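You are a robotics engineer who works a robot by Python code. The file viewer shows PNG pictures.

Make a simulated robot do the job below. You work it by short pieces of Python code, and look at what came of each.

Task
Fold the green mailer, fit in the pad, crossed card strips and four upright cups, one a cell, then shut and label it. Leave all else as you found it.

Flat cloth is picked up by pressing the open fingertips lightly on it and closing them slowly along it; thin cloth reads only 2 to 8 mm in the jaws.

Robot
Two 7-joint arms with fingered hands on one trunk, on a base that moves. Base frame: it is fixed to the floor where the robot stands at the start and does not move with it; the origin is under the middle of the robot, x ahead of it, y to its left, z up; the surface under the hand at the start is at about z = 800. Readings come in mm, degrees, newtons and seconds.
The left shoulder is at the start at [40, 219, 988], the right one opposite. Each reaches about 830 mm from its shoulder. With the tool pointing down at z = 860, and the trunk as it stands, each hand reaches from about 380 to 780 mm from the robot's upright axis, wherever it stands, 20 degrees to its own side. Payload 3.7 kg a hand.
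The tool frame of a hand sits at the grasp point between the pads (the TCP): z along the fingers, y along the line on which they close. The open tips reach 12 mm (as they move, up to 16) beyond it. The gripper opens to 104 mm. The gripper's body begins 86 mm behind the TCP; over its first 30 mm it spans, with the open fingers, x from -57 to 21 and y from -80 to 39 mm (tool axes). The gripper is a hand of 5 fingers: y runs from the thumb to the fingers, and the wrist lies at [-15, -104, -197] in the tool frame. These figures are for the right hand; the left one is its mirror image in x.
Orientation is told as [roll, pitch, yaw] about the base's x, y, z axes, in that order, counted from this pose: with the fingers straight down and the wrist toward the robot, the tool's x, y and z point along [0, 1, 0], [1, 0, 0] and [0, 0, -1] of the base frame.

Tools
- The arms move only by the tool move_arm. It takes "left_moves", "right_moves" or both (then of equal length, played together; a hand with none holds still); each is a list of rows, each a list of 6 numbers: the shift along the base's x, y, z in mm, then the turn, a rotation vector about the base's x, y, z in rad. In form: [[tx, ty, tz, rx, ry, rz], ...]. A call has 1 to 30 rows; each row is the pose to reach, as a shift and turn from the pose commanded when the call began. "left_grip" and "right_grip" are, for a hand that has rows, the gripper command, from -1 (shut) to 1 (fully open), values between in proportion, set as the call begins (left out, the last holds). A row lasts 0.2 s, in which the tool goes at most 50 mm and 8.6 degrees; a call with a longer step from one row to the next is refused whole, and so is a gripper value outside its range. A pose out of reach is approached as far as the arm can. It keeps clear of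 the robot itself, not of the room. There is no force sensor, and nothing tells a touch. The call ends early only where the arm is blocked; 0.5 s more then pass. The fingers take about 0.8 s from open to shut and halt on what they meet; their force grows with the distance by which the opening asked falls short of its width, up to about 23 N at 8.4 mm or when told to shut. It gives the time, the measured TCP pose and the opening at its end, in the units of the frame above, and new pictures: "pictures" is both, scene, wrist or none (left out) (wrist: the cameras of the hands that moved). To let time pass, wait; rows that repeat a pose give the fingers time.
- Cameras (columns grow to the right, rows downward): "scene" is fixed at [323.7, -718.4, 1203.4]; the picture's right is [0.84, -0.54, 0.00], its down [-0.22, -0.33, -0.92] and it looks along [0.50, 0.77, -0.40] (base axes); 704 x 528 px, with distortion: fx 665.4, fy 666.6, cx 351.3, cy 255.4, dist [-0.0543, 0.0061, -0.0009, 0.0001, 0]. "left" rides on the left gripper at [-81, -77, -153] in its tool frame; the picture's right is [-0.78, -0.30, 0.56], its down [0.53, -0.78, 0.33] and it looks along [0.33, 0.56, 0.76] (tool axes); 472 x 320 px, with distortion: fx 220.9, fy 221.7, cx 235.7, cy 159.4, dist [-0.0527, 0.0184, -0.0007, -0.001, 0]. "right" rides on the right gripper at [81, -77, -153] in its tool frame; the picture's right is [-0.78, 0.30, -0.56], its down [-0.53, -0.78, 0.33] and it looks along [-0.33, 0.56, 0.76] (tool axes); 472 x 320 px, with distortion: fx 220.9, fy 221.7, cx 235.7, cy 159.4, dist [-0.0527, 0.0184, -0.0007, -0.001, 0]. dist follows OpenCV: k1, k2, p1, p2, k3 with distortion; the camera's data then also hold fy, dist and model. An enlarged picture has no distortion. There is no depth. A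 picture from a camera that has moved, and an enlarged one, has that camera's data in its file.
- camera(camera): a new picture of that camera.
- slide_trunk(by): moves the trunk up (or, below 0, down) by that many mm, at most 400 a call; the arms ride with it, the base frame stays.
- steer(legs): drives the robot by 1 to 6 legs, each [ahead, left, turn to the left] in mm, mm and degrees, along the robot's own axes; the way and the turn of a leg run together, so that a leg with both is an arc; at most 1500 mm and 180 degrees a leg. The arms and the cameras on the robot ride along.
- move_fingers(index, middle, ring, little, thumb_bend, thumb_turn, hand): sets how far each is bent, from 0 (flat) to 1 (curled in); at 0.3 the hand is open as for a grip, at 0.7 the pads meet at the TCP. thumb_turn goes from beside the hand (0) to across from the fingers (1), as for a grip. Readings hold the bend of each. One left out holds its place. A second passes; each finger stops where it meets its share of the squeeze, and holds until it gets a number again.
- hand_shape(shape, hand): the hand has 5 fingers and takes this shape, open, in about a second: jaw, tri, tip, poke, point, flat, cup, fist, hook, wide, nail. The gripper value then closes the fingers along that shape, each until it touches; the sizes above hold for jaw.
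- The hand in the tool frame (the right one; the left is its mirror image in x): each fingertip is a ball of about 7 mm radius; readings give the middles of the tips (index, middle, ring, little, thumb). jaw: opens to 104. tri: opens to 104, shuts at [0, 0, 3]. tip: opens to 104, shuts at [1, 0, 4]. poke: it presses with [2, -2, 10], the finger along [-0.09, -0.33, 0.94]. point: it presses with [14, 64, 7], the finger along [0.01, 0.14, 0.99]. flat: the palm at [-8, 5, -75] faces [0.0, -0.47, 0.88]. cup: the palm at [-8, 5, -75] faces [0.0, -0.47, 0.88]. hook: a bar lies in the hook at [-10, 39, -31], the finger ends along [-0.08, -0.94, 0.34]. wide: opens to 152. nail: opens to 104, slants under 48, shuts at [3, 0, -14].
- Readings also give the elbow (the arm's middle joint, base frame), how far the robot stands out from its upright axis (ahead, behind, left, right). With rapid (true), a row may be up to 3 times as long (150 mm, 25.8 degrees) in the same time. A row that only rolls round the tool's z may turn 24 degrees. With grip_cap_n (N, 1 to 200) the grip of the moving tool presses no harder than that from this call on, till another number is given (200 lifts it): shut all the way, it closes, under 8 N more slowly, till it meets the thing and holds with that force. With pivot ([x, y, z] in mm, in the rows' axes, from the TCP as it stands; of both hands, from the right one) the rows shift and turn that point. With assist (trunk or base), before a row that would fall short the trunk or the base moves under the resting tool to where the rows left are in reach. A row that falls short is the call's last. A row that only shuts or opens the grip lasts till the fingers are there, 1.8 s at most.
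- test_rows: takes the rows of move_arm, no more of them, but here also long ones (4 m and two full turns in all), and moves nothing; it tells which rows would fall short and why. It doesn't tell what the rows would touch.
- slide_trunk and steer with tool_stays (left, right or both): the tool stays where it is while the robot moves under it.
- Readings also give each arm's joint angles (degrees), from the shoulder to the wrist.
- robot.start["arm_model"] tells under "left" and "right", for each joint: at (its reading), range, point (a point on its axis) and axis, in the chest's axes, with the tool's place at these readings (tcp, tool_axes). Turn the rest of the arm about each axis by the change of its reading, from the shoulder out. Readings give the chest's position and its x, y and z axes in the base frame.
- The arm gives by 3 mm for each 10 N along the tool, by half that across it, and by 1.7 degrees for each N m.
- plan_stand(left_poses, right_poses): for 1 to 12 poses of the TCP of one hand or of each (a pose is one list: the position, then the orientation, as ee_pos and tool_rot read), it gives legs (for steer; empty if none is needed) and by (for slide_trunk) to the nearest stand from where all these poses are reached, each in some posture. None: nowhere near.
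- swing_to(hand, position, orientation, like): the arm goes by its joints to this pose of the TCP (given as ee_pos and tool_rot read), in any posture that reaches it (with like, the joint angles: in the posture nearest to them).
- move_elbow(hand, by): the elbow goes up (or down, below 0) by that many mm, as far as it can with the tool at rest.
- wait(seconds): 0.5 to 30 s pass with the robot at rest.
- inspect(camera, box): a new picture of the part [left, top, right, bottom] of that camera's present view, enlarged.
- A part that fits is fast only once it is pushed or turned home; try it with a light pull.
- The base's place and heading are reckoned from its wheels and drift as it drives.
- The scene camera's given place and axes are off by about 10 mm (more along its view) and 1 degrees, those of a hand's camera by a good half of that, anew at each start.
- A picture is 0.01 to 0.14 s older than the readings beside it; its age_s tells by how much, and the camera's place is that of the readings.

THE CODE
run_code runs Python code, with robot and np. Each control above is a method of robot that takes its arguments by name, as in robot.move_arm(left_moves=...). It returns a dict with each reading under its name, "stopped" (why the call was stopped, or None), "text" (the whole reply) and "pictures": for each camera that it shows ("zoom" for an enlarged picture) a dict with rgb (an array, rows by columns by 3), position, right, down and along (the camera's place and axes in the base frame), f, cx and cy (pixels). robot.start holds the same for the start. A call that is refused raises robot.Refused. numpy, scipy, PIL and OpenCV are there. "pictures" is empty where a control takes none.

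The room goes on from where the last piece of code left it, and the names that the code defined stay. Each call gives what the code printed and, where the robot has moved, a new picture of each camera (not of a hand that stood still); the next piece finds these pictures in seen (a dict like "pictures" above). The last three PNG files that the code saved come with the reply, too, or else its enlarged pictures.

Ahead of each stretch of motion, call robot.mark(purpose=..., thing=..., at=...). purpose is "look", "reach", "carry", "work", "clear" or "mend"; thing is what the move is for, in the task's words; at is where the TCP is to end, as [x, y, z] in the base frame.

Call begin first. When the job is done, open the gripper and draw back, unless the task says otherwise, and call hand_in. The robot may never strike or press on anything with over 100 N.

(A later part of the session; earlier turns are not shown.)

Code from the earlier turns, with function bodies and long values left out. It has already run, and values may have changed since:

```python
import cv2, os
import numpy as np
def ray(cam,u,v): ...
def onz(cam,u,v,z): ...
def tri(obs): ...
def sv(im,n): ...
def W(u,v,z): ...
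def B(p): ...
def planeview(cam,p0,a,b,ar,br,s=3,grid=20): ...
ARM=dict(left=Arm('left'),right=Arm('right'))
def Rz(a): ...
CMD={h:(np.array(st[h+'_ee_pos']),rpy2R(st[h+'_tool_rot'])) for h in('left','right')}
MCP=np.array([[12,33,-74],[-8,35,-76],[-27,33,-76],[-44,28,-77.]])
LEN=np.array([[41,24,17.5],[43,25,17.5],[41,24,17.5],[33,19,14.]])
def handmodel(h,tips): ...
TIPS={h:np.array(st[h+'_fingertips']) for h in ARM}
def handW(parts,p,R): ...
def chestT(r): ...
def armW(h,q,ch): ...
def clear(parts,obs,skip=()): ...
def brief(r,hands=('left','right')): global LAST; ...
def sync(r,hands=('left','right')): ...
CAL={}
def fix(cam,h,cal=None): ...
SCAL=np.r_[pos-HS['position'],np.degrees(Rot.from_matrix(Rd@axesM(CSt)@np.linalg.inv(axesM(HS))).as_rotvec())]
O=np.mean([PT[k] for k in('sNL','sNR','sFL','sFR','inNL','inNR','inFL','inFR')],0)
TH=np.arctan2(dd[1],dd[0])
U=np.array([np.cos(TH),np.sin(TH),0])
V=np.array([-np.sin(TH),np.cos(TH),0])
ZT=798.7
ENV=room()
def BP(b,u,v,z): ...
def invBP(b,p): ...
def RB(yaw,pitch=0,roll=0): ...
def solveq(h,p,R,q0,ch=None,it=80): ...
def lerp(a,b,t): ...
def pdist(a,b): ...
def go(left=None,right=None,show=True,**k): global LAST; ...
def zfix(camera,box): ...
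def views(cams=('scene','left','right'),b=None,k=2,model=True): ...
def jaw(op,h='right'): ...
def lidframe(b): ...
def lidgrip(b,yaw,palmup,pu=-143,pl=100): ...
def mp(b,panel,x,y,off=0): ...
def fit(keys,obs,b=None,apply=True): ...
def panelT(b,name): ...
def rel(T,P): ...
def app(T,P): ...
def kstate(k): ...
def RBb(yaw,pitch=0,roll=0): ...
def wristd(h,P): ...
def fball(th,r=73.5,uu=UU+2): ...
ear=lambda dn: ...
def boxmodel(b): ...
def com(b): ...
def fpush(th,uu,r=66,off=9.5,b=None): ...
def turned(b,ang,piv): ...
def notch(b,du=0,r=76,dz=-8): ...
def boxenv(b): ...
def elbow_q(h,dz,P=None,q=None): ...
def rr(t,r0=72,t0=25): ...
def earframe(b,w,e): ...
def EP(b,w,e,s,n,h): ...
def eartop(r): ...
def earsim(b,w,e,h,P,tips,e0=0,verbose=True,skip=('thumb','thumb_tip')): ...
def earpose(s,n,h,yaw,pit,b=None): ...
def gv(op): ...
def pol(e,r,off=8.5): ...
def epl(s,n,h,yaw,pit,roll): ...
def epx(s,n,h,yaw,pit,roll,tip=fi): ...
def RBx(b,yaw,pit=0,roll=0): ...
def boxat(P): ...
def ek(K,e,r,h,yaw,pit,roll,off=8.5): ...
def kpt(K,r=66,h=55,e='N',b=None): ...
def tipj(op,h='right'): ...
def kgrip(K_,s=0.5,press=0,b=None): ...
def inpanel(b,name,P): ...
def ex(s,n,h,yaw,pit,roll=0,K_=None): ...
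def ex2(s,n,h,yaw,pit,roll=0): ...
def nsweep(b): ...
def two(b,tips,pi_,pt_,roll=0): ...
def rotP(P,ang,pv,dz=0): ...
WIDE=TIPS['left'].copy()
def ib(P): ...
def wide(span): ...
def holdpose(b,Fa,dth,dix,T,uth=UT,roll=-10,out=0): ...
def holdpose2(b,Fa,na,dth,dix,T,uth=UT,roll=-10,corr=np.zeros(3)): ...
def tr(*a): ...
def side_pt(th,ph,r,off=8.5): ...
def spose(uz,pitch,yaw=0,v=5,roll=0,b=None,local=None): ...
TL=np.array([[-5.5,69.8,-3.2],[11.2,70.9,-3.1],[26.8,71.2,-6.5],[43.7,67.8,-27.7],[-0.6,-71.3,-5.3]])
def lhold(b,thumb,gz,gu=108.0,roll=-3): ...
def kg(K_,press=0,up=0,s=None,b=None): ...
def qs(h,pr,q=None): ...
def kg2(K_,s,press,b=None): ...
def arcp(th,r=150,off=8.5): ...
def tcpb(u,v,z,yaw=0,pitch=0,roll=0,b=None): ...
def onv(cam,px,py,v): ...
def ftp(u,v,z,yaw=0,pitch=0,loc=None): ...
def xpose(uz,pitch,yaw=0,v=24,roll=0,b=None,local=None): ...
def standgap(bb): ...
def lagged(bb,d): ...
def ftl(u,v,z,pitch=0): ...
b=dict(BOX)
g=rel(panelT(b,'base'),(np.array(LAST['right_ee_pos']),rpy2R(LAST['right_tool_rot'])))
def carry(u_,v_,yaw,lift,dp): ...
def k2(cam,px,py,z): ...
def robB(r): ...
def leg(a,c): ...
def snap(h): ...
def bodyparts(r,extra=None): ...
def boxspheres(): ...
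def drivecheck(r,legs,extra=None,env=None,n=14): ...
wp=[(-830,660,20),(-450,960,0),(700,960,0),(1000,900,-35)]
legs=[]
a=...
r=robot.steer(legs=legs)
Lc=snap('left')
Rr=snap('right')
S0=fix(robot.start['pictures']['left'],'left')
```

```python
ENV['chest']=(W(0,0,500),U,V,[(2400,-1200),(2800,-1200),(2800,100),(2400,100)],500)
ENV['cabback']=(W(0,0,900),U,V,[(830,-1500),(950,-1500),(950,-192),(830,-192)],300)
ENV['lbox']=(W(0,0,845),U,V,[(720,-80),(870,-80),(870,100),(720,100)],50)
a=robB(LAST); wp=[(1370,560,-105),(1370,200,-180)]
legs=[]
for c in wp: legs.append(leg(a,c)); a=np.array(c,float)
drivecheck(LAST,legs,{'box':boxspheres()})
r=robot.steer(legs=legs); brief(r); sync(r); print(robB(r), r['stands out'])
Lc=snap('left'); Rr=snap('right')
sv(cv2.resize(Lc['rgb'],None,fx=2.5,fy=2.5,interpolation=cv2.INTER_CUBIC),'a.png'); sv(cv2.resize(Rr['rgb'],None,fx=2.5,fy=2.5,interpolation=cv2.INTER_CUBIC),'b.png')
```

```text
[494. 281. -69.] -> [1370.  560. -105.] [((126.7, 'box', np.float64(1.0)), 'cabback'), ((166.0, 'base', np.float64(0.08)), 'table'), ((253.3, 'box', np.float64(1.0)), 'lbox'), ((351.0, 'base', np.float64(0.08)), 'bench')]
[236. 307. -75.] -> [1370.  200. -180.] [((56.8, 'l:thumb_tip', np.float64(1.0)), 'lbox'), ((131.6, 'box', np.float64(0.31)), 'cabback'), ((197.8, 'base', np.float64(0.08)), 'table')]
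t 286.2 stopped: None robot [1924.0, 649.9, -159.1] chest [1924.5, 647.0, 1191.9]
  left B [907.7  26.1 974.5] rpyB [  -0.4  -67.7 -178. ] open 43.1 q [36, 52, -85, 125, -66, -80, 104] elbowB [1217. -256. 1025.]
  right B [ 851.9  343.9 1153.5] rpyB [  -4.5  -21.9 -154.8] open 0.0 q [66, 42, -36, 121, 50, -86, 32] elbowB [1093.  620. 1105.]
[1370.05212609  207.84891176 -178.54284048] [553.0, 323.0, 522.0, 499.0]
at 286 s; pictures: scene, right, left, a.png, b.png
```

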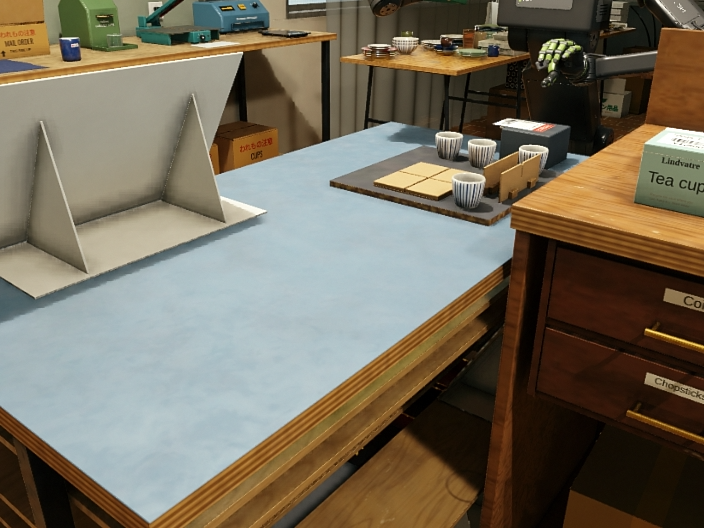

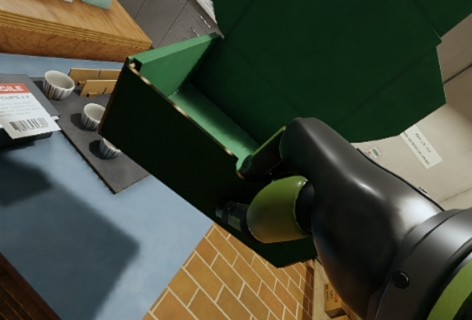

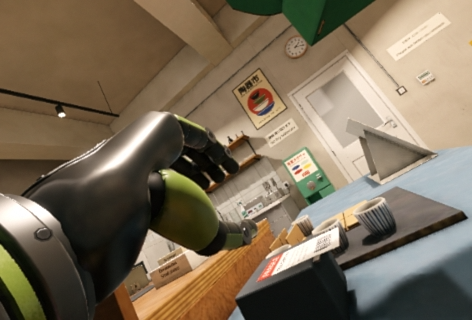

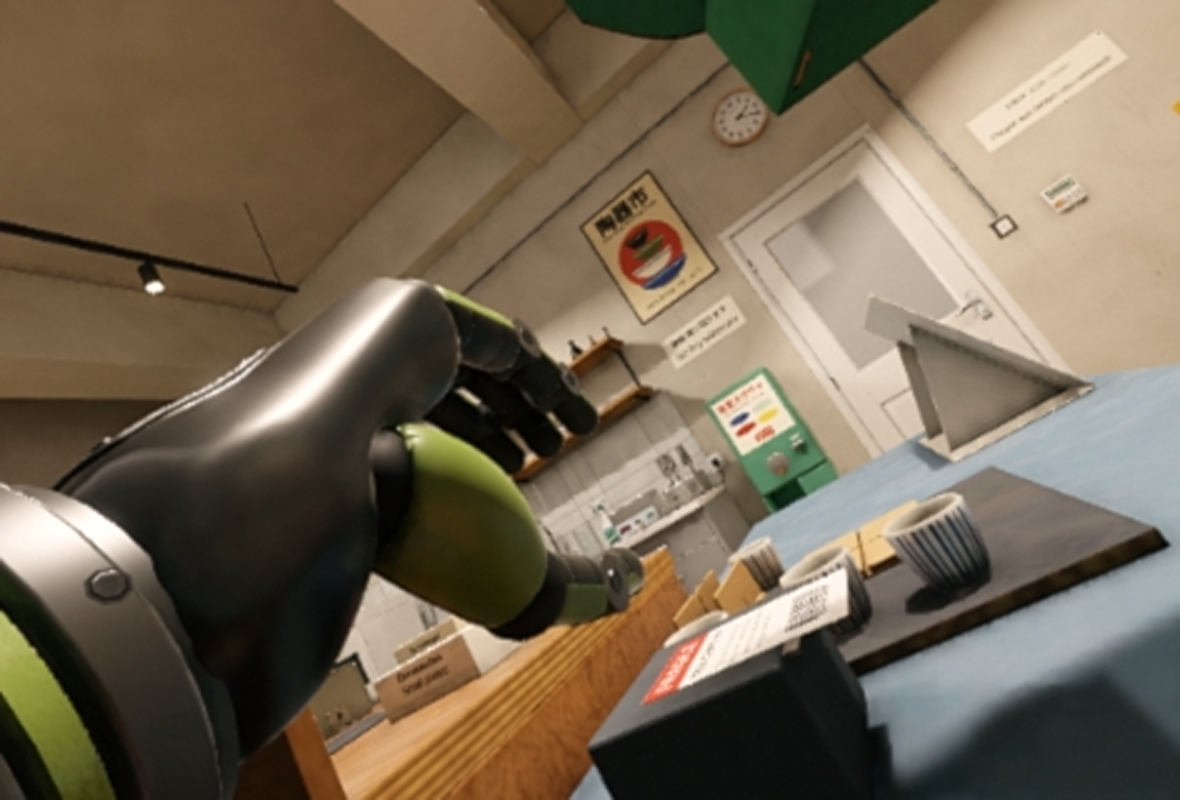

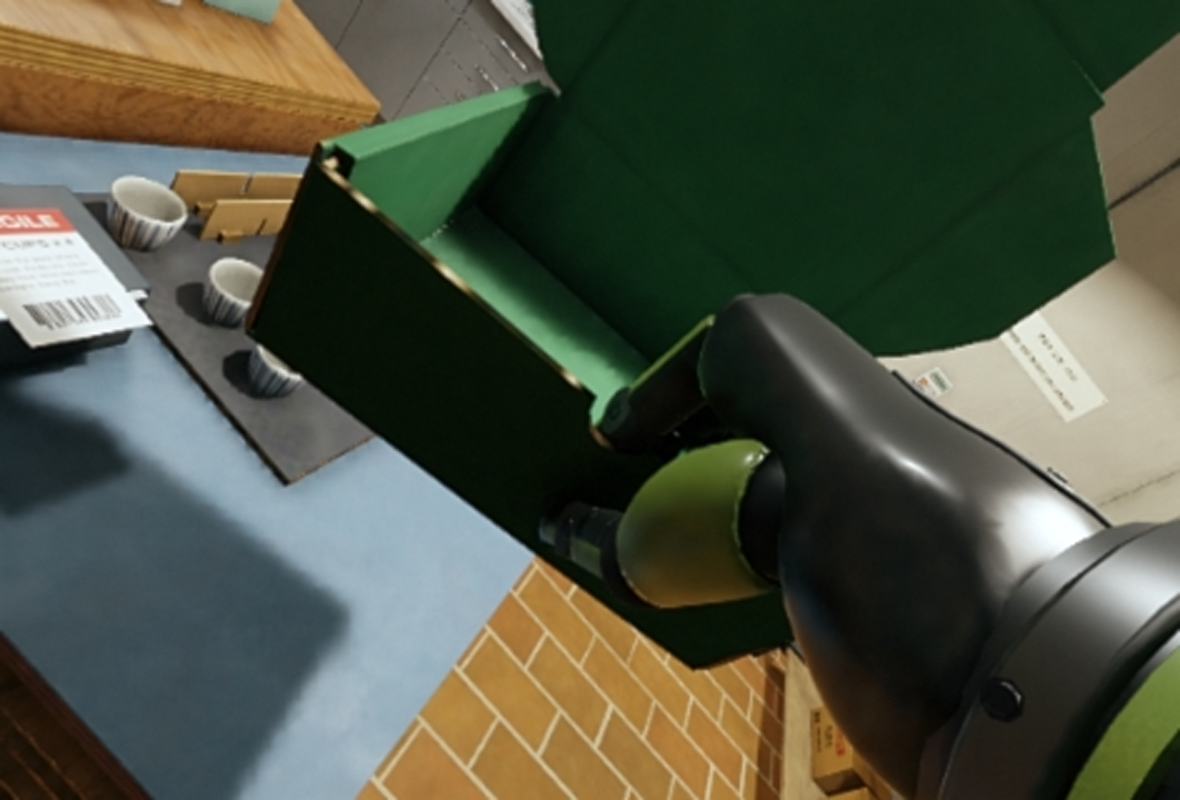

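```python
print(CAL,SCAL)
sv(planeview(Rr,W(0,0,ZT),U,V,(300,1000),(-250,550),s=1.2,grid=50),'a.png')
sv(planeview(Lc,W(0,0,ZT),U,V,(-400,1000),(-250,550),s=0.8,grid=50),'b.png')
S=fix(robot.camera(camera='scene')['pictures']['scene'],'scene')
SZ2=zfix('scene',[320,100,600,240])
sv(planeview(SZ2,W(0,0,ZT),U,V,(300,1000),(-250,550),s=1.2,grid=50),'c.png')
```

```text
{'left': array([ 0.22955733,  4.16553701, -3.52690777,  0.4935141 ,  0.19008464,
        0.70739968]), 'right': array([ 4.17130436,  0.29044168, -2.17271567,  0.52158932, -0.02090846,
       -0.06532895])} [ 3.9891567   8.74065721 -4.52426009 -0.73694349  0.11757256 -0.19655657]
at 286 s; pictures: a.png, b.png, c.png
```

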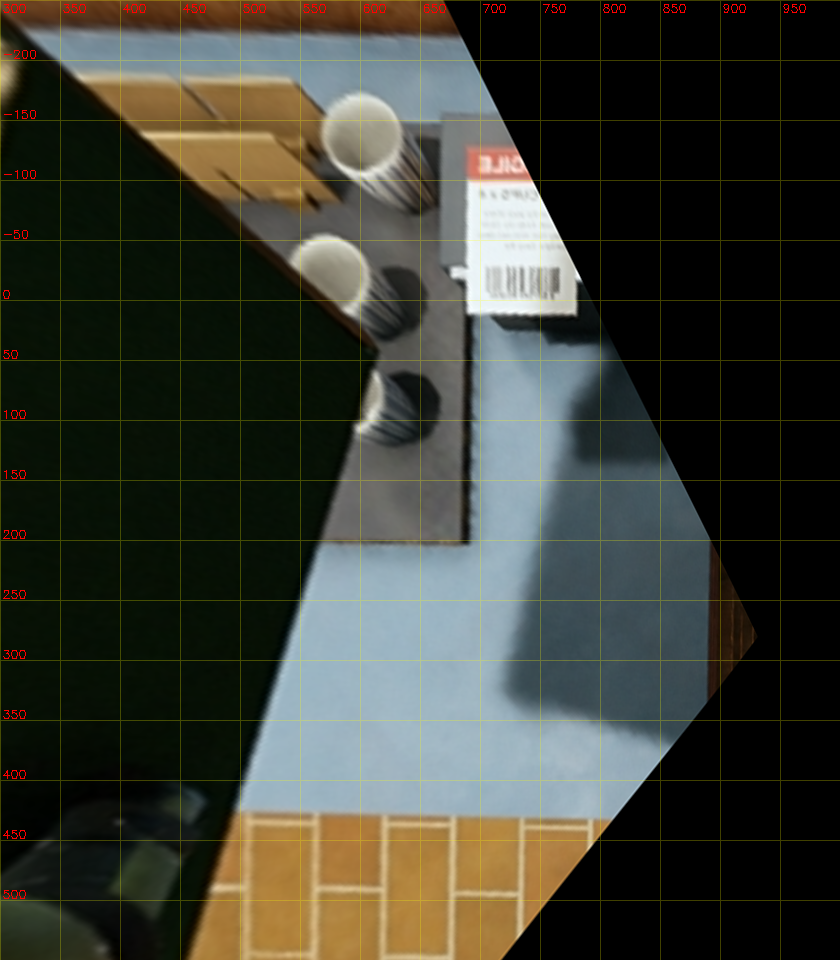

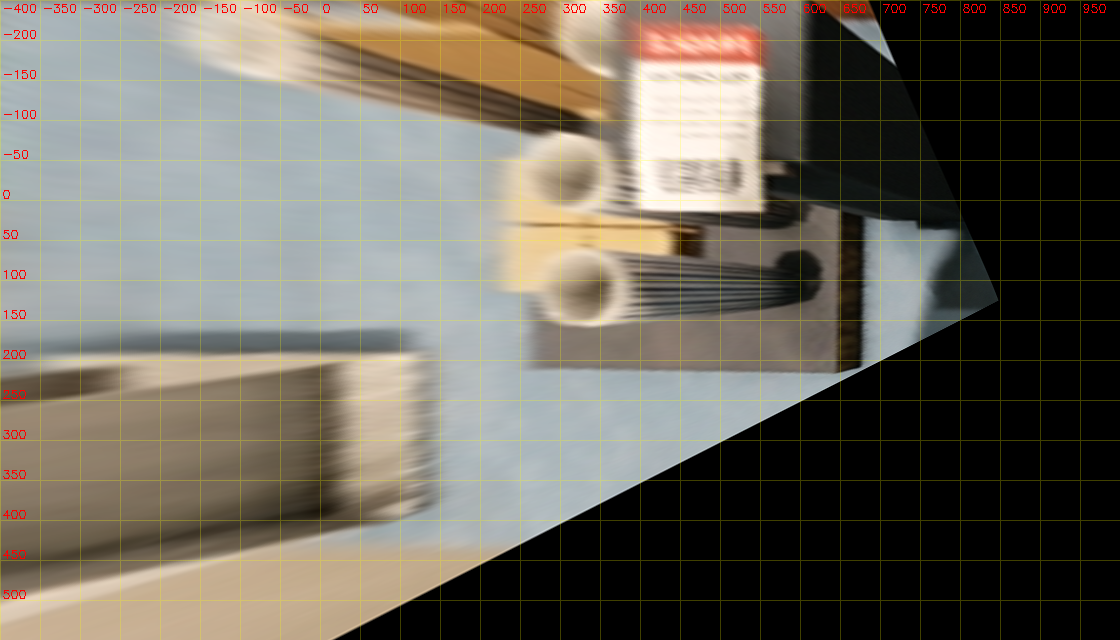

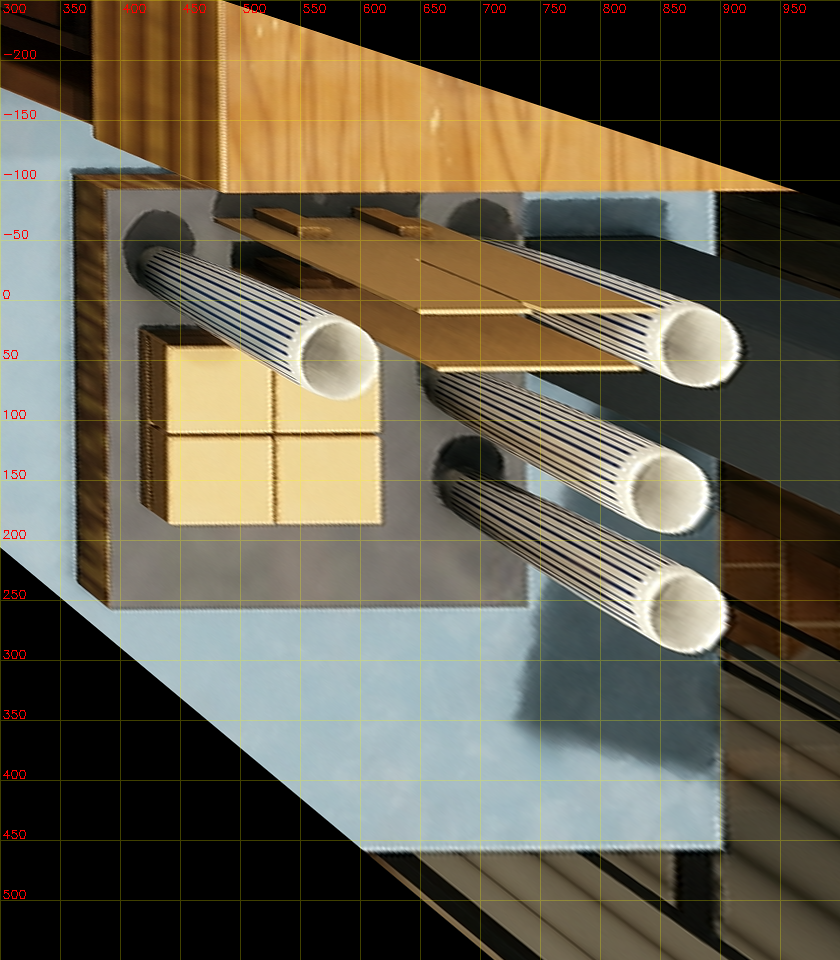

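```python
ST=[np.eye(3),np.zeros(3)]   # true base frame -> wheel frame
_fix0=fix
def fix(cam,h,cal=None):
    c=_fix0(cam,h,cal)
    if h=='scene': c=tocur(c)
    return c
def tocur(c):
    c=dict(c); c['position']=ST[0]@np.asarray(c['position'])+ST[1]
    for k in('right','down','along'): c[k]=ST[0]@np.asarray(c[k])
    return c
def rereg(true_uv,seen_uv,dth):
    "the room point with table coordinates true_uv is seen at seen_uv; the room is seen turned by dth"
    global O,TH,U,V
    R=Rz(dth); t=W(*seen_uv,0)-R@W(*true_uv,0)
    O=R@O+t; TH+=np.radians(dth); U=R@U; V=R@V
    ST[0]=R@ST[0]; ST[1]=R@ST[1]+t
    for k,(o,a_,c_,poly,th) in list(ENV.items()): ENV[k]=(R@o+t,R@a_,R@c_,poly,th)
print(O,TH,U,V)
rereg((702,231),(691,202.5),0.7)
print(O,np.degrees(TH),robB(LAST))
zr=zfix('right',[0,50,140,145]); sv(zr['rgb'],'a.png')
zl=zfix('left',[225,190,417,320]); sv(zl['rgb'],'b.png')
zs=zfix('scene',[470,100,590,190]); sv(zs['rgb'],'c.png')
```

```text
[701.26231546  -2.14030024   0.        ] 0.3393415823633146 [0.94297403 0.33286629 0.        ] [-0.33286629  0.94297403  0.        ]
[705.93592021 -39.79076374   0.        ] 20.142840482708937 [1381.06679586  228.05253218 -179.24284048]
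at 286 s; pictures: a.png, b.png, c.png
```

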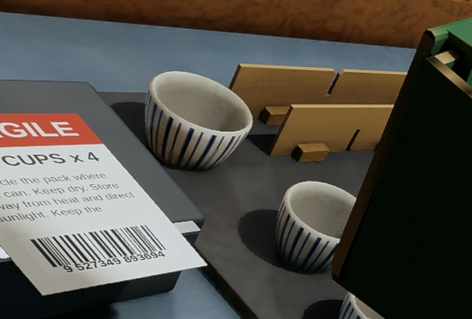

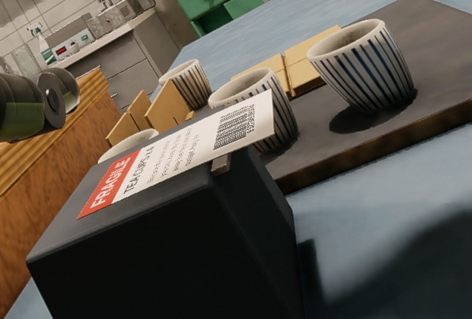

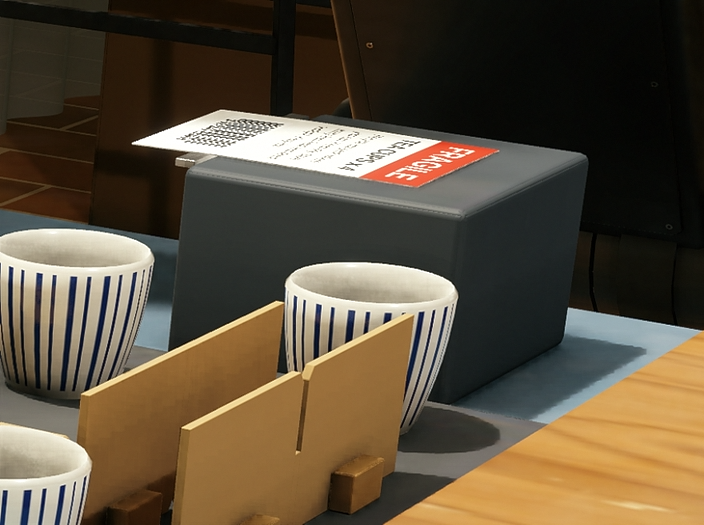

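```python
def T3(name,obs):
    P,e=tri(obs); print(name,B(P).round(1),[float(x) for x in e]); return P
LA=T3('label A',[(zs,132,144),(zr,208,265),(zl,271,89)])
LB=T3('label B',[(zs,220,110),(zr,42,295),(zl,275,134)])
LC=T3('label C',[(zs,417,187),(zr,78,113),(zl,141,150)])
LD=T3('label D',[(zs,499,151),(zl,77,218)])
T3('disp top -u -v',[(zs,463,214),(zr,88,82)])
T3('disp top +u -v',[(zs,586,156),(zl,27,258)])
T3('disp top -u +v',[(zs,187,168),(zr,203,222)])
T3('stripA +u top',[(zs,413,315),(zr,239,64)])
T3('stripA slot',[(zs,305,368),(zr,338,69)])
T3('stripB +u top',[(zs,281,301),(zr,291,104)])
T3('cup1 rim',[(zs,371,284),(zr,200,101)])
print(B(zs['position']),B(zr['position']),B(zl['position']))
```

```text
label A [748.2  88.1 874.1] [2.5, 1.1, 3.0]
label B [824.7  88.2 874.1] [2.6, 1.0, 3.1]
label C [747.7 -17.8 875.3] [9.1, 6.4, 14.3]
label D [811.8 -31.2 874.8] [0.7, 0.7]
disp top -u -v [727.5 -53.2 870.9] [0.5, 0.5]
disp top +u -v [832.5 -57.3 872.9] [0.4, 0.4]
disp top -u +v [730.8  56.1 870.5] [0.6, 0.6]
stripA +u top [615.4 -82.7 863.2] [0.7, 0.7]
stripA slot [532.5 -82.1 863.8] [1.1, 1.1]
stripB +u top [602.2 -42.4 864. ] [1.2, 1.2]
cup1 rim [661.8 -49.4 858.8] [1.4, 1.4]
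[-587.81231684 -542.91647101 1198.87573991] [1018.18139672  340.58490689 1263.39889431] [1087.63095282  134.36868758  956.76261029]
at 286 s; pictures: none, as the robot has not moved
```

```python
zp=zfix('scene',[362,135,480,223]); sv(cv2.resize(zp['rgb'],None,fx=2,fy=2,interpolation=cv2.INTER_CUBIC),'a.png')
zq=zfix('scene',[440,130,558,218]); sv(cv2.resize(zq['rgb'],None,fx=2,fy=2,interpolation=cv2.INTER_CUBIC),'b.png')
zr2=zfix('right',[42,55,121,108]); sv(cv2.resize(zr2['rgb'],None,fx=2.5,fy=2.5,interpolation=cv2.INTER_CUBIC),'c.png')
```

```text
at 286 s; pictures: a.png, b.png, c.png
```

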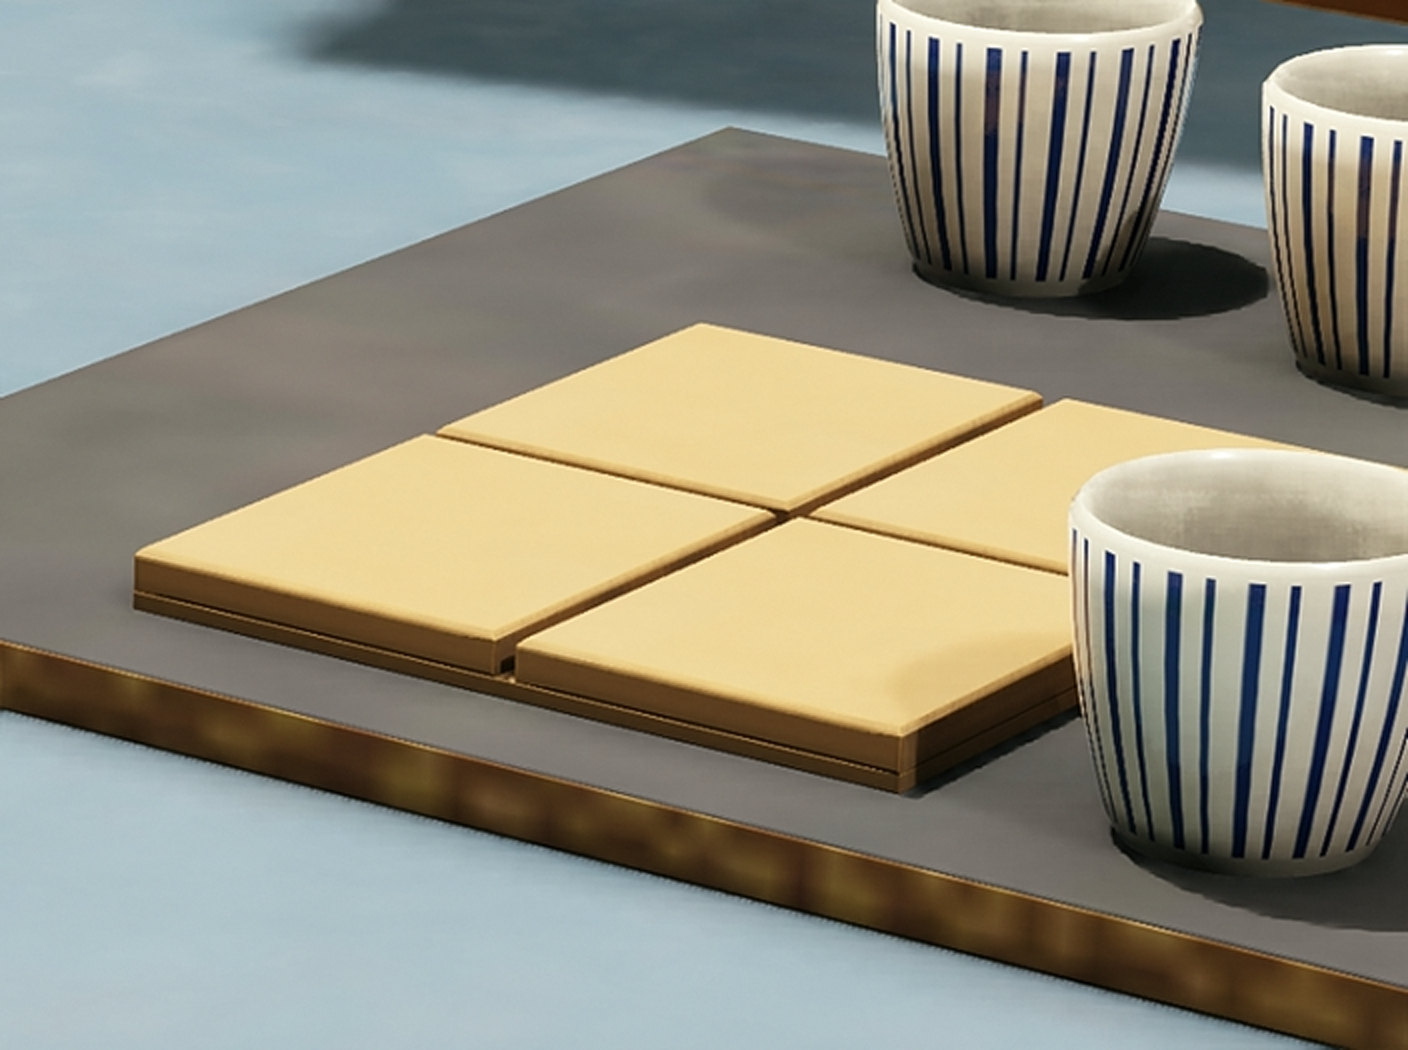

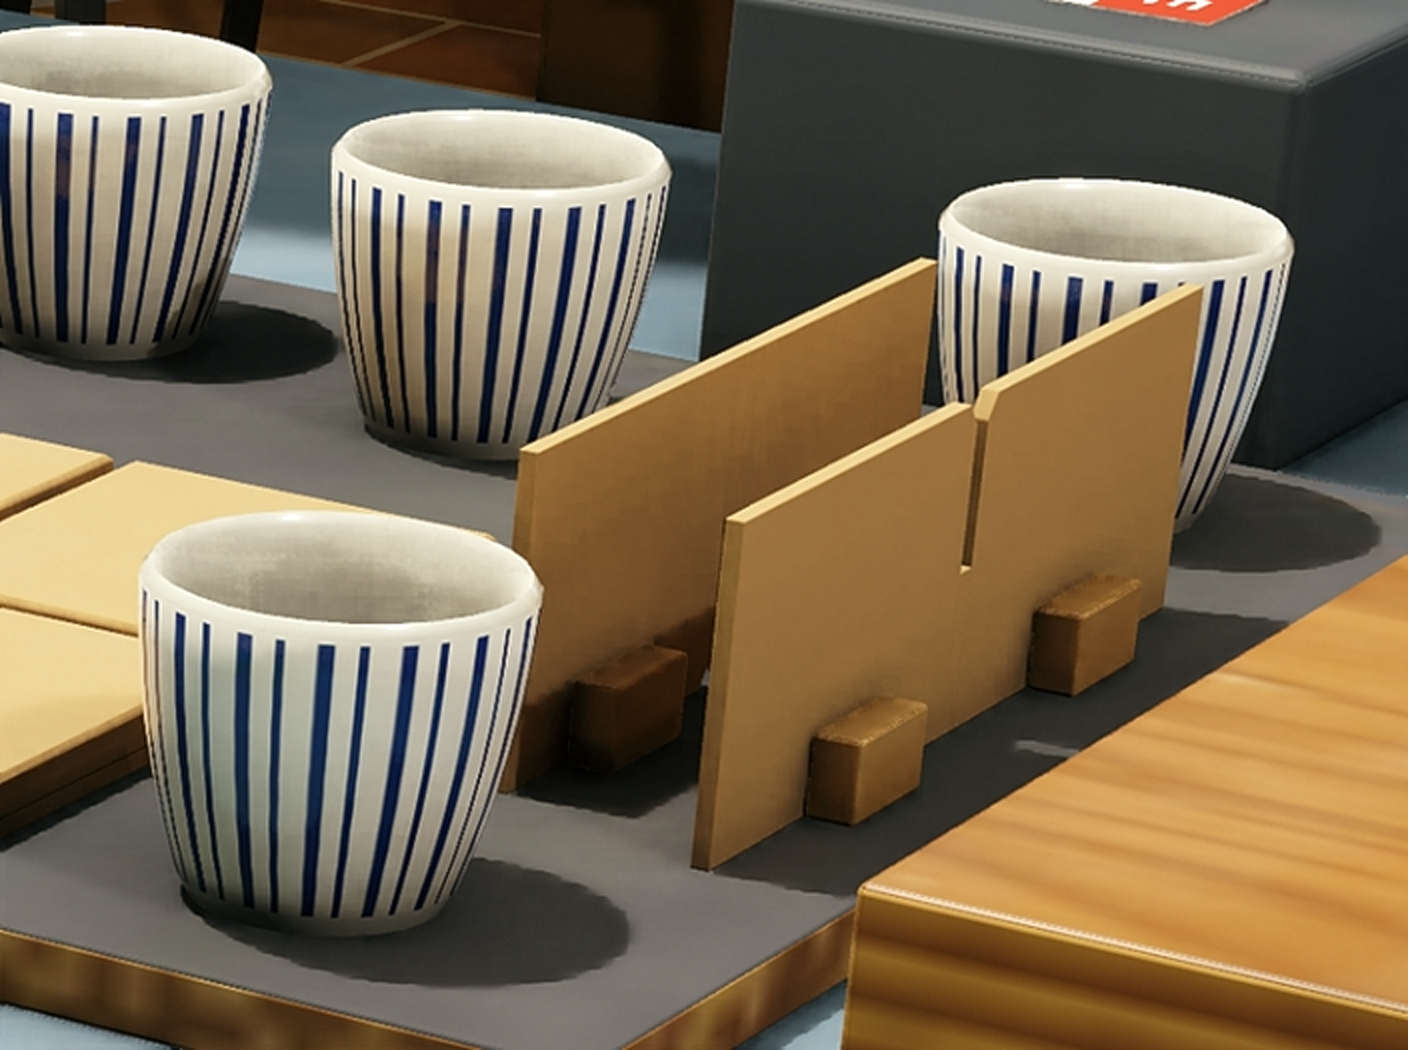

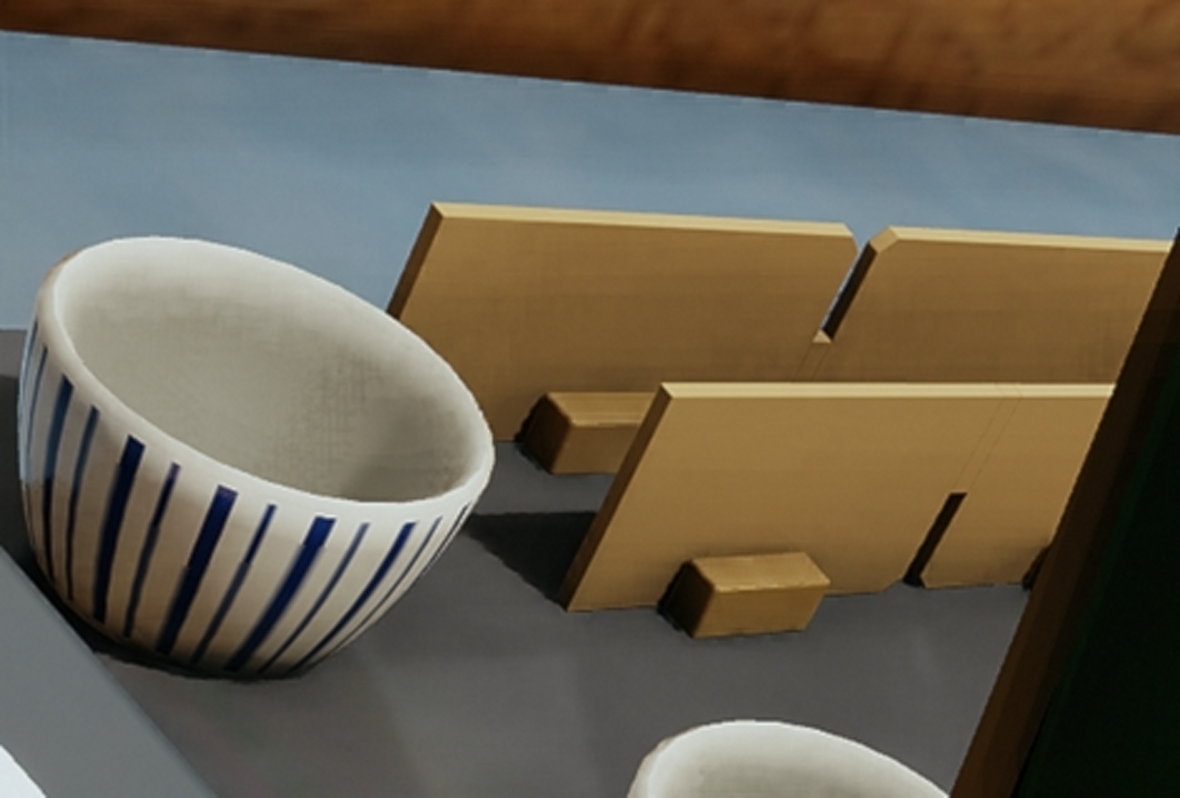

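```python
def on_plane(cam,u,v,p0,n):
    d=ray(cam,u,v); p=np.asarray(cam['position']); return p+d*((p0-p)@n)/(d@n)
def h2(p,k=2): return ((p[0]+.5)/k-.5,(p[1]+.5)/k-.5)
tb=onz(zp,*h2((0,711)),ZT); tt=on_plane(zp,*h2((0,643)),tb,U); print('tray',B(tb).round(1),B(tt).round(1))
ZR=tt[2]
p1=onz(zp,*h2((134,607)),ZR); p2=onz(zp,*h2((903,793)),ZR); print('pad bottom',B(p1).round(1),B(p2).round(1))
for nm,p in [('top edge l',(134,556)),('top edge r',(903,735)),('groove l',(497,676)),('groove r',(516,680)),('plate',(134,593))]: print(nm,B(on_plane(zp,*h2(p),p2,U)).round(1))
for nm,p in [('far l',(700,322)),('near l',(137,551)),('near r',(903,727)),('cross',(785,512)),('far groove',(1052,396)),('left groove',(433,432)),('near groove',(512,636))]: print(nm,B(onz(zp,*h2(p),ZR+10)).round(1))
a0=onz(zq,*h2((708,869)),ZR); a1=onz(zq,*h2((691,865)),ZR); a2=onz(zq,*h2((1163,607)),ZR); print('A bottom',B(a0).round(1),B(a1).round(1),B(a2).round(1))
for nm,p in [('top near',(745,521)),('top far',(1203,286)),('slot bottom near',(959,574)),('slot bottom far',(971,569)),('chamfer n',(971,405)),('chamfer f',(996,395)),('holder top',(810,738))]: print(nm,B(on_plane(zq,*h2(p),a0,V)).round(1))
b0=onz(zq,*h2((515,792)),ZR); print('B bottom',B(b0).round(1))
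for nm,p in [('top near',(537,453)),('top far',(937,261))]: print(nm,B(on_plane(zq,*h2(p),b0,V)).round(1))
# cups: fit circles
def cupfit(cam,rim,foot,k=2):
    "rim: left,right,top,bottom pixels of the outer rim; foot: lowest pixel and left/right"
    best=None
    for nm,pts in (('rim',rim),):
        pass
for nm,cam,rim,foot in [('cup4',zq,[(139,578),(545,596)],[(183,888),(440,905),(315,938)]),('cup2',zq,[(331,156),(673,176)],[(365,428),(490,461)])]:
    F_=np.array([B(onz(cam,*h2(p),ZR)) for p in foot]); print(nm,'foot',F_.round(1).tolist())
    for zz in (860,864,868):
        Rr_=np.array([B(onz(cam,*h2(p),zz)) for p in rim]); print(zz,Rr_.mean(0).round(1),np.linalg.norm(Rr_[0]-Rr_[1]).round(1))
```

```text
tray [361.2 154.7 798.7] [361.2 154.9 809.8]
pad bottom [388.9 149.  809.8] [387.6   8.  809.8]
top edge l [387.6 148.3 818.7]
top edge r [387.6   8.6 818.7]
groove l [387.6  79.9 813.1]
groove r [387.6  76.4 813.2]
plate [387.6 148.1 812.6]
far l [552.8 146.8 819.8]
near l [387.1 147.4 819.8]
near r [387.9   8.9 819.8]
cross [468.1  78.  819.8]
far groove [551.5  76.8 819.8]
left groove [469.7 146.7 819.8]
near groove [388.   77.7 819.8]
A bottom [449.  -81.5 809.8] [449.1 -78.7 809.8] [613.4 -83.  809.8]
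top near [449.6 -81.5 863.3]
top far [617.2 -81.5 862.6]
slot bottom near [530.8 -81.5 835.4]
slot bottom far [535.3 -81.5 835.1]
chamfer n [528.1 -81.5 863. ]
chamfer f [537.3 -81.5 862.5]
holder top [481.  -81.5 821.8]
B bottom [463.1 -42.6 809.8]
top near [460.1 -42.6 864. ]
top far [601.4 -42.6 863.5]
cup4 foot [[393.2, -24.2, 809.8], [410.0, -57.6, 809.8], [386.1, -49.9, 809.8]]
860 [394.  -45.6 860. ] 57.5
864 [382.4 -51.5 864. ] 56.8
868 [370.8 -57.3 868. ] 56.2
cup2 foot [[624.7, 69.2, 809.8], [620.1, 42.5, 809.8]]
860 [625.1  47.6 860. ] 57.7
864 [610.8  40.7 864. ] 57.1
868 [596.5  33.7 868. ] 56.4
at 286 s; pictures: none, as the robot has not moved
```

```python
zc=zfix('scene',[560,0,704,160]); sv(zc['rgb'],'a.png'); print(zc['rgb'].shape)
zl2=zfix('left',[60,200,280,320]); sv(cv2.resize(zl2['rgb'],None,fx=2,fy=2),'b.png'); print(zl2['rgb'].shape)
S=fix(robot.camera(camera='scene')['pictures']['scene'],'scene')
for p in [(645,124),(650,124),(512,205)]: print(p,B(onz(S,*p,895)).round())
pb=onz(S,645,124,895); print(B(on_plane(S,661,27,pb,U)).round())
print(WIDE); print(TL); print(MCP,LEN)
```

```text
(525, 704, 3)
(319, 472, 3)
(645, 124) [ 866. -203.  895.]
(650, 124) [ 873. -212.  895.]
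(512, 205) [ 225. -200.  895.]
[ 866. -202. 1088.]
[[ -5.3  80.4 -12.3]
 [ 11.4  81.  -11. ]
 [ 26.7  80.  -13.8]
 [ 47.4  73.4 -31.9]
 [  0.8 -81.5 -14.8]]
[[ -5.5  69.8  -3.2]
 [ 11.2  70.9  -3.1]
 [ 26.8  71.2  -6.5]
 [ 43.7  67.8 -27.7]
 [ -0.6 -71.3  -5.3]]
[[ 12.  33. -74.]
 [ -8.  35. -76.]
 [-27.  33. -76.]
 [-44.  28. -77.]] [[41.  24.  17.5]
 [43.  25.  17.5]
 [41.  24.  17.5]
 [33.  19.  14. ]]
at 286 s; pictures: a.png, b.png
```

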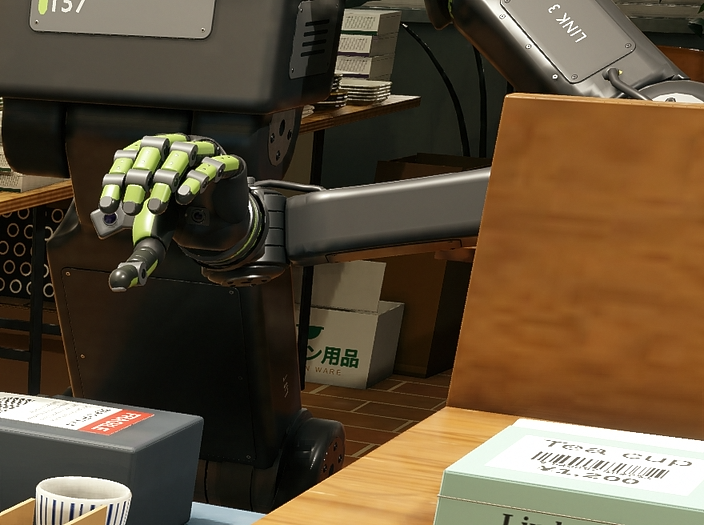

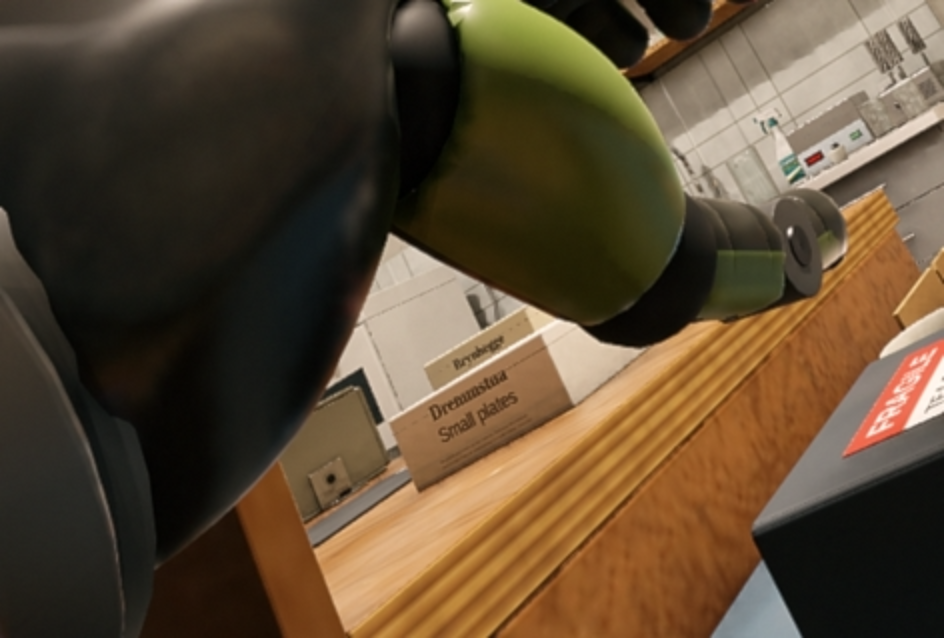

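```python
ENV['cabback']=(W(0,0,990),U,V,[(862,-1500),(900,-1500),(900,-198),(862,-198)],100)
ENV['cab']=(W(0,0,450),U,V,[(222,-1500),(900,-1500),(900,-196),(222,-196)],447)
ENV['lbox']=(W(0,0,836),U,V,[(725,-60),(838,-60),(838,64),(725,64)],38)
ENV['label']=(W(0,0,874),U,V,[(746,-25),(827,-25),(827,90),(746,90)],1)
ENV['tray']=(W(0,0,804.3),U,V,[(360,-105),(702,-105),(702,231),(360,231)],5.5)
ENV['table']=(W(0,0,780.7),U,V,[(-377,-188),(901,-188),(901,460),(-377,460)],18)
ENV['tea']=(W(0,0,950),U,V,[(300,-900),(700,-900),(700,-320),(300,-320)],60)
for k in('bench','chest'): ENV.pop(k,None)
ch0=chestT(LAST); a0_=robB(LAST); off0=Rz(-(a0_[2]+np.degrees(TH)))@(ch0[0]-W(a0_[0],a0_[1],0)); print(off0)
def chestAt(u,v,hd,z): R=Rz(hd+np.degrees(TH)); return W(u,v,z),R
def seqeval(h,poses,ch,q0,obs,tips,step=(40,8)):
    q=np.array(q0,float); hm=handmodel(h,tips); out=[]
    prev=None
    for nm,P in poses:
        worst=(999,)
        if prev is None: pts=[P]*3
        else:
            d,a=pdist(prev,P); n=int(max(d/step[0],a/step[1]))+1; pts=[lerp(prev,P,(i+1)/n) for i in range(n)]
        for p,R in pts:
            q,ep,er=solveq(h,p,R,q,ch,it=30)
            parts=armW(h,q,ch); parts.update({k:v for k,v in handW(hm,p,R).items() if k in('wrist','cam')})
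            c=clear(parts,obs)[0]
            if c<worst: worst=c
        s=ch[1]@ARM[h].pt[1]+ch[0]; wd=np.linalg.norm(P[0]+P[1]@[-15 if h=='right' else 15,-104.5,-197.2]-s)
        out.append((nm,round(wd),round(ep),worst,q.round().astype(int).tolist(),B(armW(h,q,ch)['fore'][0,:3]).round().tolist())); prev=P
    return out
BX=dict(b,u=785,v=335,yaw=248); BX.pop('z',None)
def plan_seq(sg):
    yp=90 if sg>0 else 270
    return [('start',(W(760,40,1000),RB(150,-40))),
     ('pad',(W(470,78,817),RB(90))),('up',(W(520,70,930),RB(95))),('mid',(W(760,150,930),RB(135))),('box',(BP(BX,0,0,110),RB(158))),('in',(BP(BX,0,0,10),RB(158))),('out',(BP(BX,0,0,130),RB(158))),('mid',(W(760,130,950),RB(158+(yp-158)*.3))),
     ('Aup',(W(532,-80,920),RB(yp))),('A',(W(532,-80,850),RB(yp))),('Aup',(W(532,-70,940),RB(yp))),('mid',(W(760,130,960),RB(158+(yp-158)*.3))),('box',(BP(BX,0,0,140),RB(158))),('in',(BP(BX,0,0,45),RB(158))),('out',(BP(BX,0,0,130),RB(158))),('mid',(W(760,130,950),RB(158))),
     ('cup4',(W(404,-40,850),RB(175,-5))),('cup1',(W(662,-49,850),RB(175)))]
obs={k:ENV[k] for k in('cabback','cab','tea','lbox')}; obs.update({k:v for k,v in boxmodel(BX).items() if k in('lid','dN','dX','tuck')})
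import time; t0=time.time()
for st_,sg in [((1210,140,140,1190),1),((1210,140,140,1190),-1),((1210,200,135,1190),1)]:
    print(st_,sg)
    for o in seqeval('left',plan_seq(sg),chestAt(*st_),LAST['left_joint angles'],obs,jaw(40,'left')):
        if o[0] not in('mid','up','out'): print('  ',o)
print(time.time()-t0)
```

```text
[5.67437961e-01 2.88756198e+00 1.19190000e+03]
(1210, 140, 140, 1190) 1
   ('start', 168, 33, (12.6, 'fore', 'cabback'), [-47, 127, -53, 142, -71, -106, 164], [764.0, -114.0, 1303.0])
   ('pad', 611, 0, (29.2, 'upper', 'cabback'), [67, 46, -83, 11, -45, 74, 82], [736.0, -26.0, 1100.0])
   ('box', 340, 30, (126.8, 'wrist', 'lid'), [-64, 145, 45, 125, 51, -60, 121], [741.0, 24.0, 1296.0])
   ('in', 377, 82, (118.8, 'wrist', 'lid'), [-64, 145, 29, 123, 36, -43, 131], [739.0, 21.0, 1292.0])
   ('Aup', 558, 0, (121.2, 'fore', 'cabback'), [-55, 125, -27, 56, 33, 70, 55], [753.0, -111.0, 1275.0])
   ('A', 571, 25, (63.5, 'fore', 'tea'), [-64, 105, 8, 52, 5, 59, 70], [779.0, -185.0, 1209.0])
   ('Aup', 552, 0, (93.2, 'upper', 'cabback'), [-40, 110, -5, 58, -7, 66, 76], [784.0, -179.0, 1259.0])
   ('box', 333, 20, (128.8, 'wrist', 'tuck'), [-64, 145, 50, 125, 55, -65, 117], [742.0, 25.0, 1297.0])
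   ('in', 361, 60, (121.6, 'wrist', 'lid'), [-64, 145, 34, 124, 41, -48, 127], [740.0, 22.0, 1293.0])
   ('cup4', 542, 21, (108.7, 'cam', 'dX'), [-64, 129, -9, 67, 43, 1, 107], [737.0, -73.0, 1260.0])
   ('cup1', 318, 0, (64.0, 'fore', 'cabback'), [-4, 112, -50, 125, 11, -38, 122], [831.0, -220.0, 1292.0])
(1210, 140, 140, 1190) -1
   ('start', 168, 33, (12.6, 'fore', 'cabback'), [-47, 127, -53, 142, -71, -106, 164], [764.0, -114.0, 1303.0])
   ('pad', 611, 0, (29.2, 'upper', 'cabback'), [67, 46, -83, 11, -45, 74, 82], [736.0, -26.0, 1100.0])
   ('box', 340, 30, (126.8, 'wrist', 'lid'), [-64, 145, 45, 125, 51, -60, 121], [741.0, 24.0, 1296.0])
   ('in', 377, 82, (118.8, 'wrist', 'lid'), [-64, 145, 29, 123, 36, -43, 131], [739.0, 21.0, 1292.0])
   ('Aup', 499, 0, (84.0, 'cam', 'dX'), [-59, 115, 29, 78, 85, -88, 139], [756.0, -134.0, 1249.0])
   ('A', 514, 12, (126.0, 'upper', 'cabback'), [-64, 136, -2, 74, 112, -59, 140], [734.0, -36.0, 1273.0])
   ('Aup', 497, 0, (170.8, 'upper', 'cabback'), [-49, 137, -5, 79, 113, -68, 135], [756.0, -49.0, 1326.0])
   ('box', 333, 20, (128.8, 'wrist', 'tuck'), [-64, 145, 50, 125, 55, -65, 117], [742.0, 25.0, 1297.0])
   ('in', 361, 60, (121.6, 'wrist', 'lid'), [-64, 145, 34, 124, 41, -48, 127], [740.0, 22.0, 1293.0])
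   ('cup4', 542, 21, (108.7, 'cam', 'dX'), [-64, 129, -9, 67, 43, 1, 107], [737.0, -73.0, 1260.0])
   ('cup1', 318, 0, (64.0, 'fore', 'cabback'), [-4, 112, -50, 125, 11, -38, 122], [831.0, -220.0, 1292.0])
(1210, 200, 135, 1190) 1
   ('start', 206, 14, (51.0, 'fore', 'cabback'), [-30, 123, -84, 142, -81, -107, 166], [776.0, -70.0, 1323.0])
   ('pad', 607, 582, (53.9, 'fore', 'cabback'), [35, 138, -37, 119, -81, -31, 170], [955.0, -166.0, 1388.0])
   ('box', 273, 0, (126.8, 'wrist', 'lid'), [-61, 145, 35, 135, 46, -69, 134], [736.0, 120.0, 1306.0])
   ('in', 318, 42, (118.8, 'wrist', 'lid'), [-64, 145, 20, 129, 30, -51, 142], [730.0, 121.0, 1290.0])
   ('Aup', 576, 0, (75.1, 'upper', 'cabback'), [50, 93, -74, 47, -34, 79, 77], [798.0, -148.0, 1192.0])
   ('A', 589, 0, (68.4, 'wrist', 'cab'), [44, 85, -81, 38, -24, 75, 68], [781.0, -127.0, 1160.0])
   ('Aup', 570, 0, (73.3, 'upper', 'cabback'), [54, 94, -73, 50, -38, 80, 82], [803.0, -153.0, 1198.0])
   ('box', 265, 0, (128.8, 'wrist', 'tuck'), [-54, 145, 34, 136, 51, -67, 131], [747.0, 109.0, 1334.0])
   ('in', 299, 22, (121.6, 'wrist', 'lid'), [-64, 145, 26, 131, 35, -58, 139], [730.0, 122.0, 1291.0])
   ('cup4', 545, 0, (108.7, 'cam', 'dX'), [-59, 111, -6, 62, -6, 4, 151], [743.0, -64.0, 1232.0])
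   ('cup1', 333, 0, (77.4, 'wrist', 'lbox'), [-1, 120, -72, 122, -21, -30, 157], [820.0, -123.0, 1331.0])
3.468729019165039
at 286 s; pictures: none, as the robot has not moved
```

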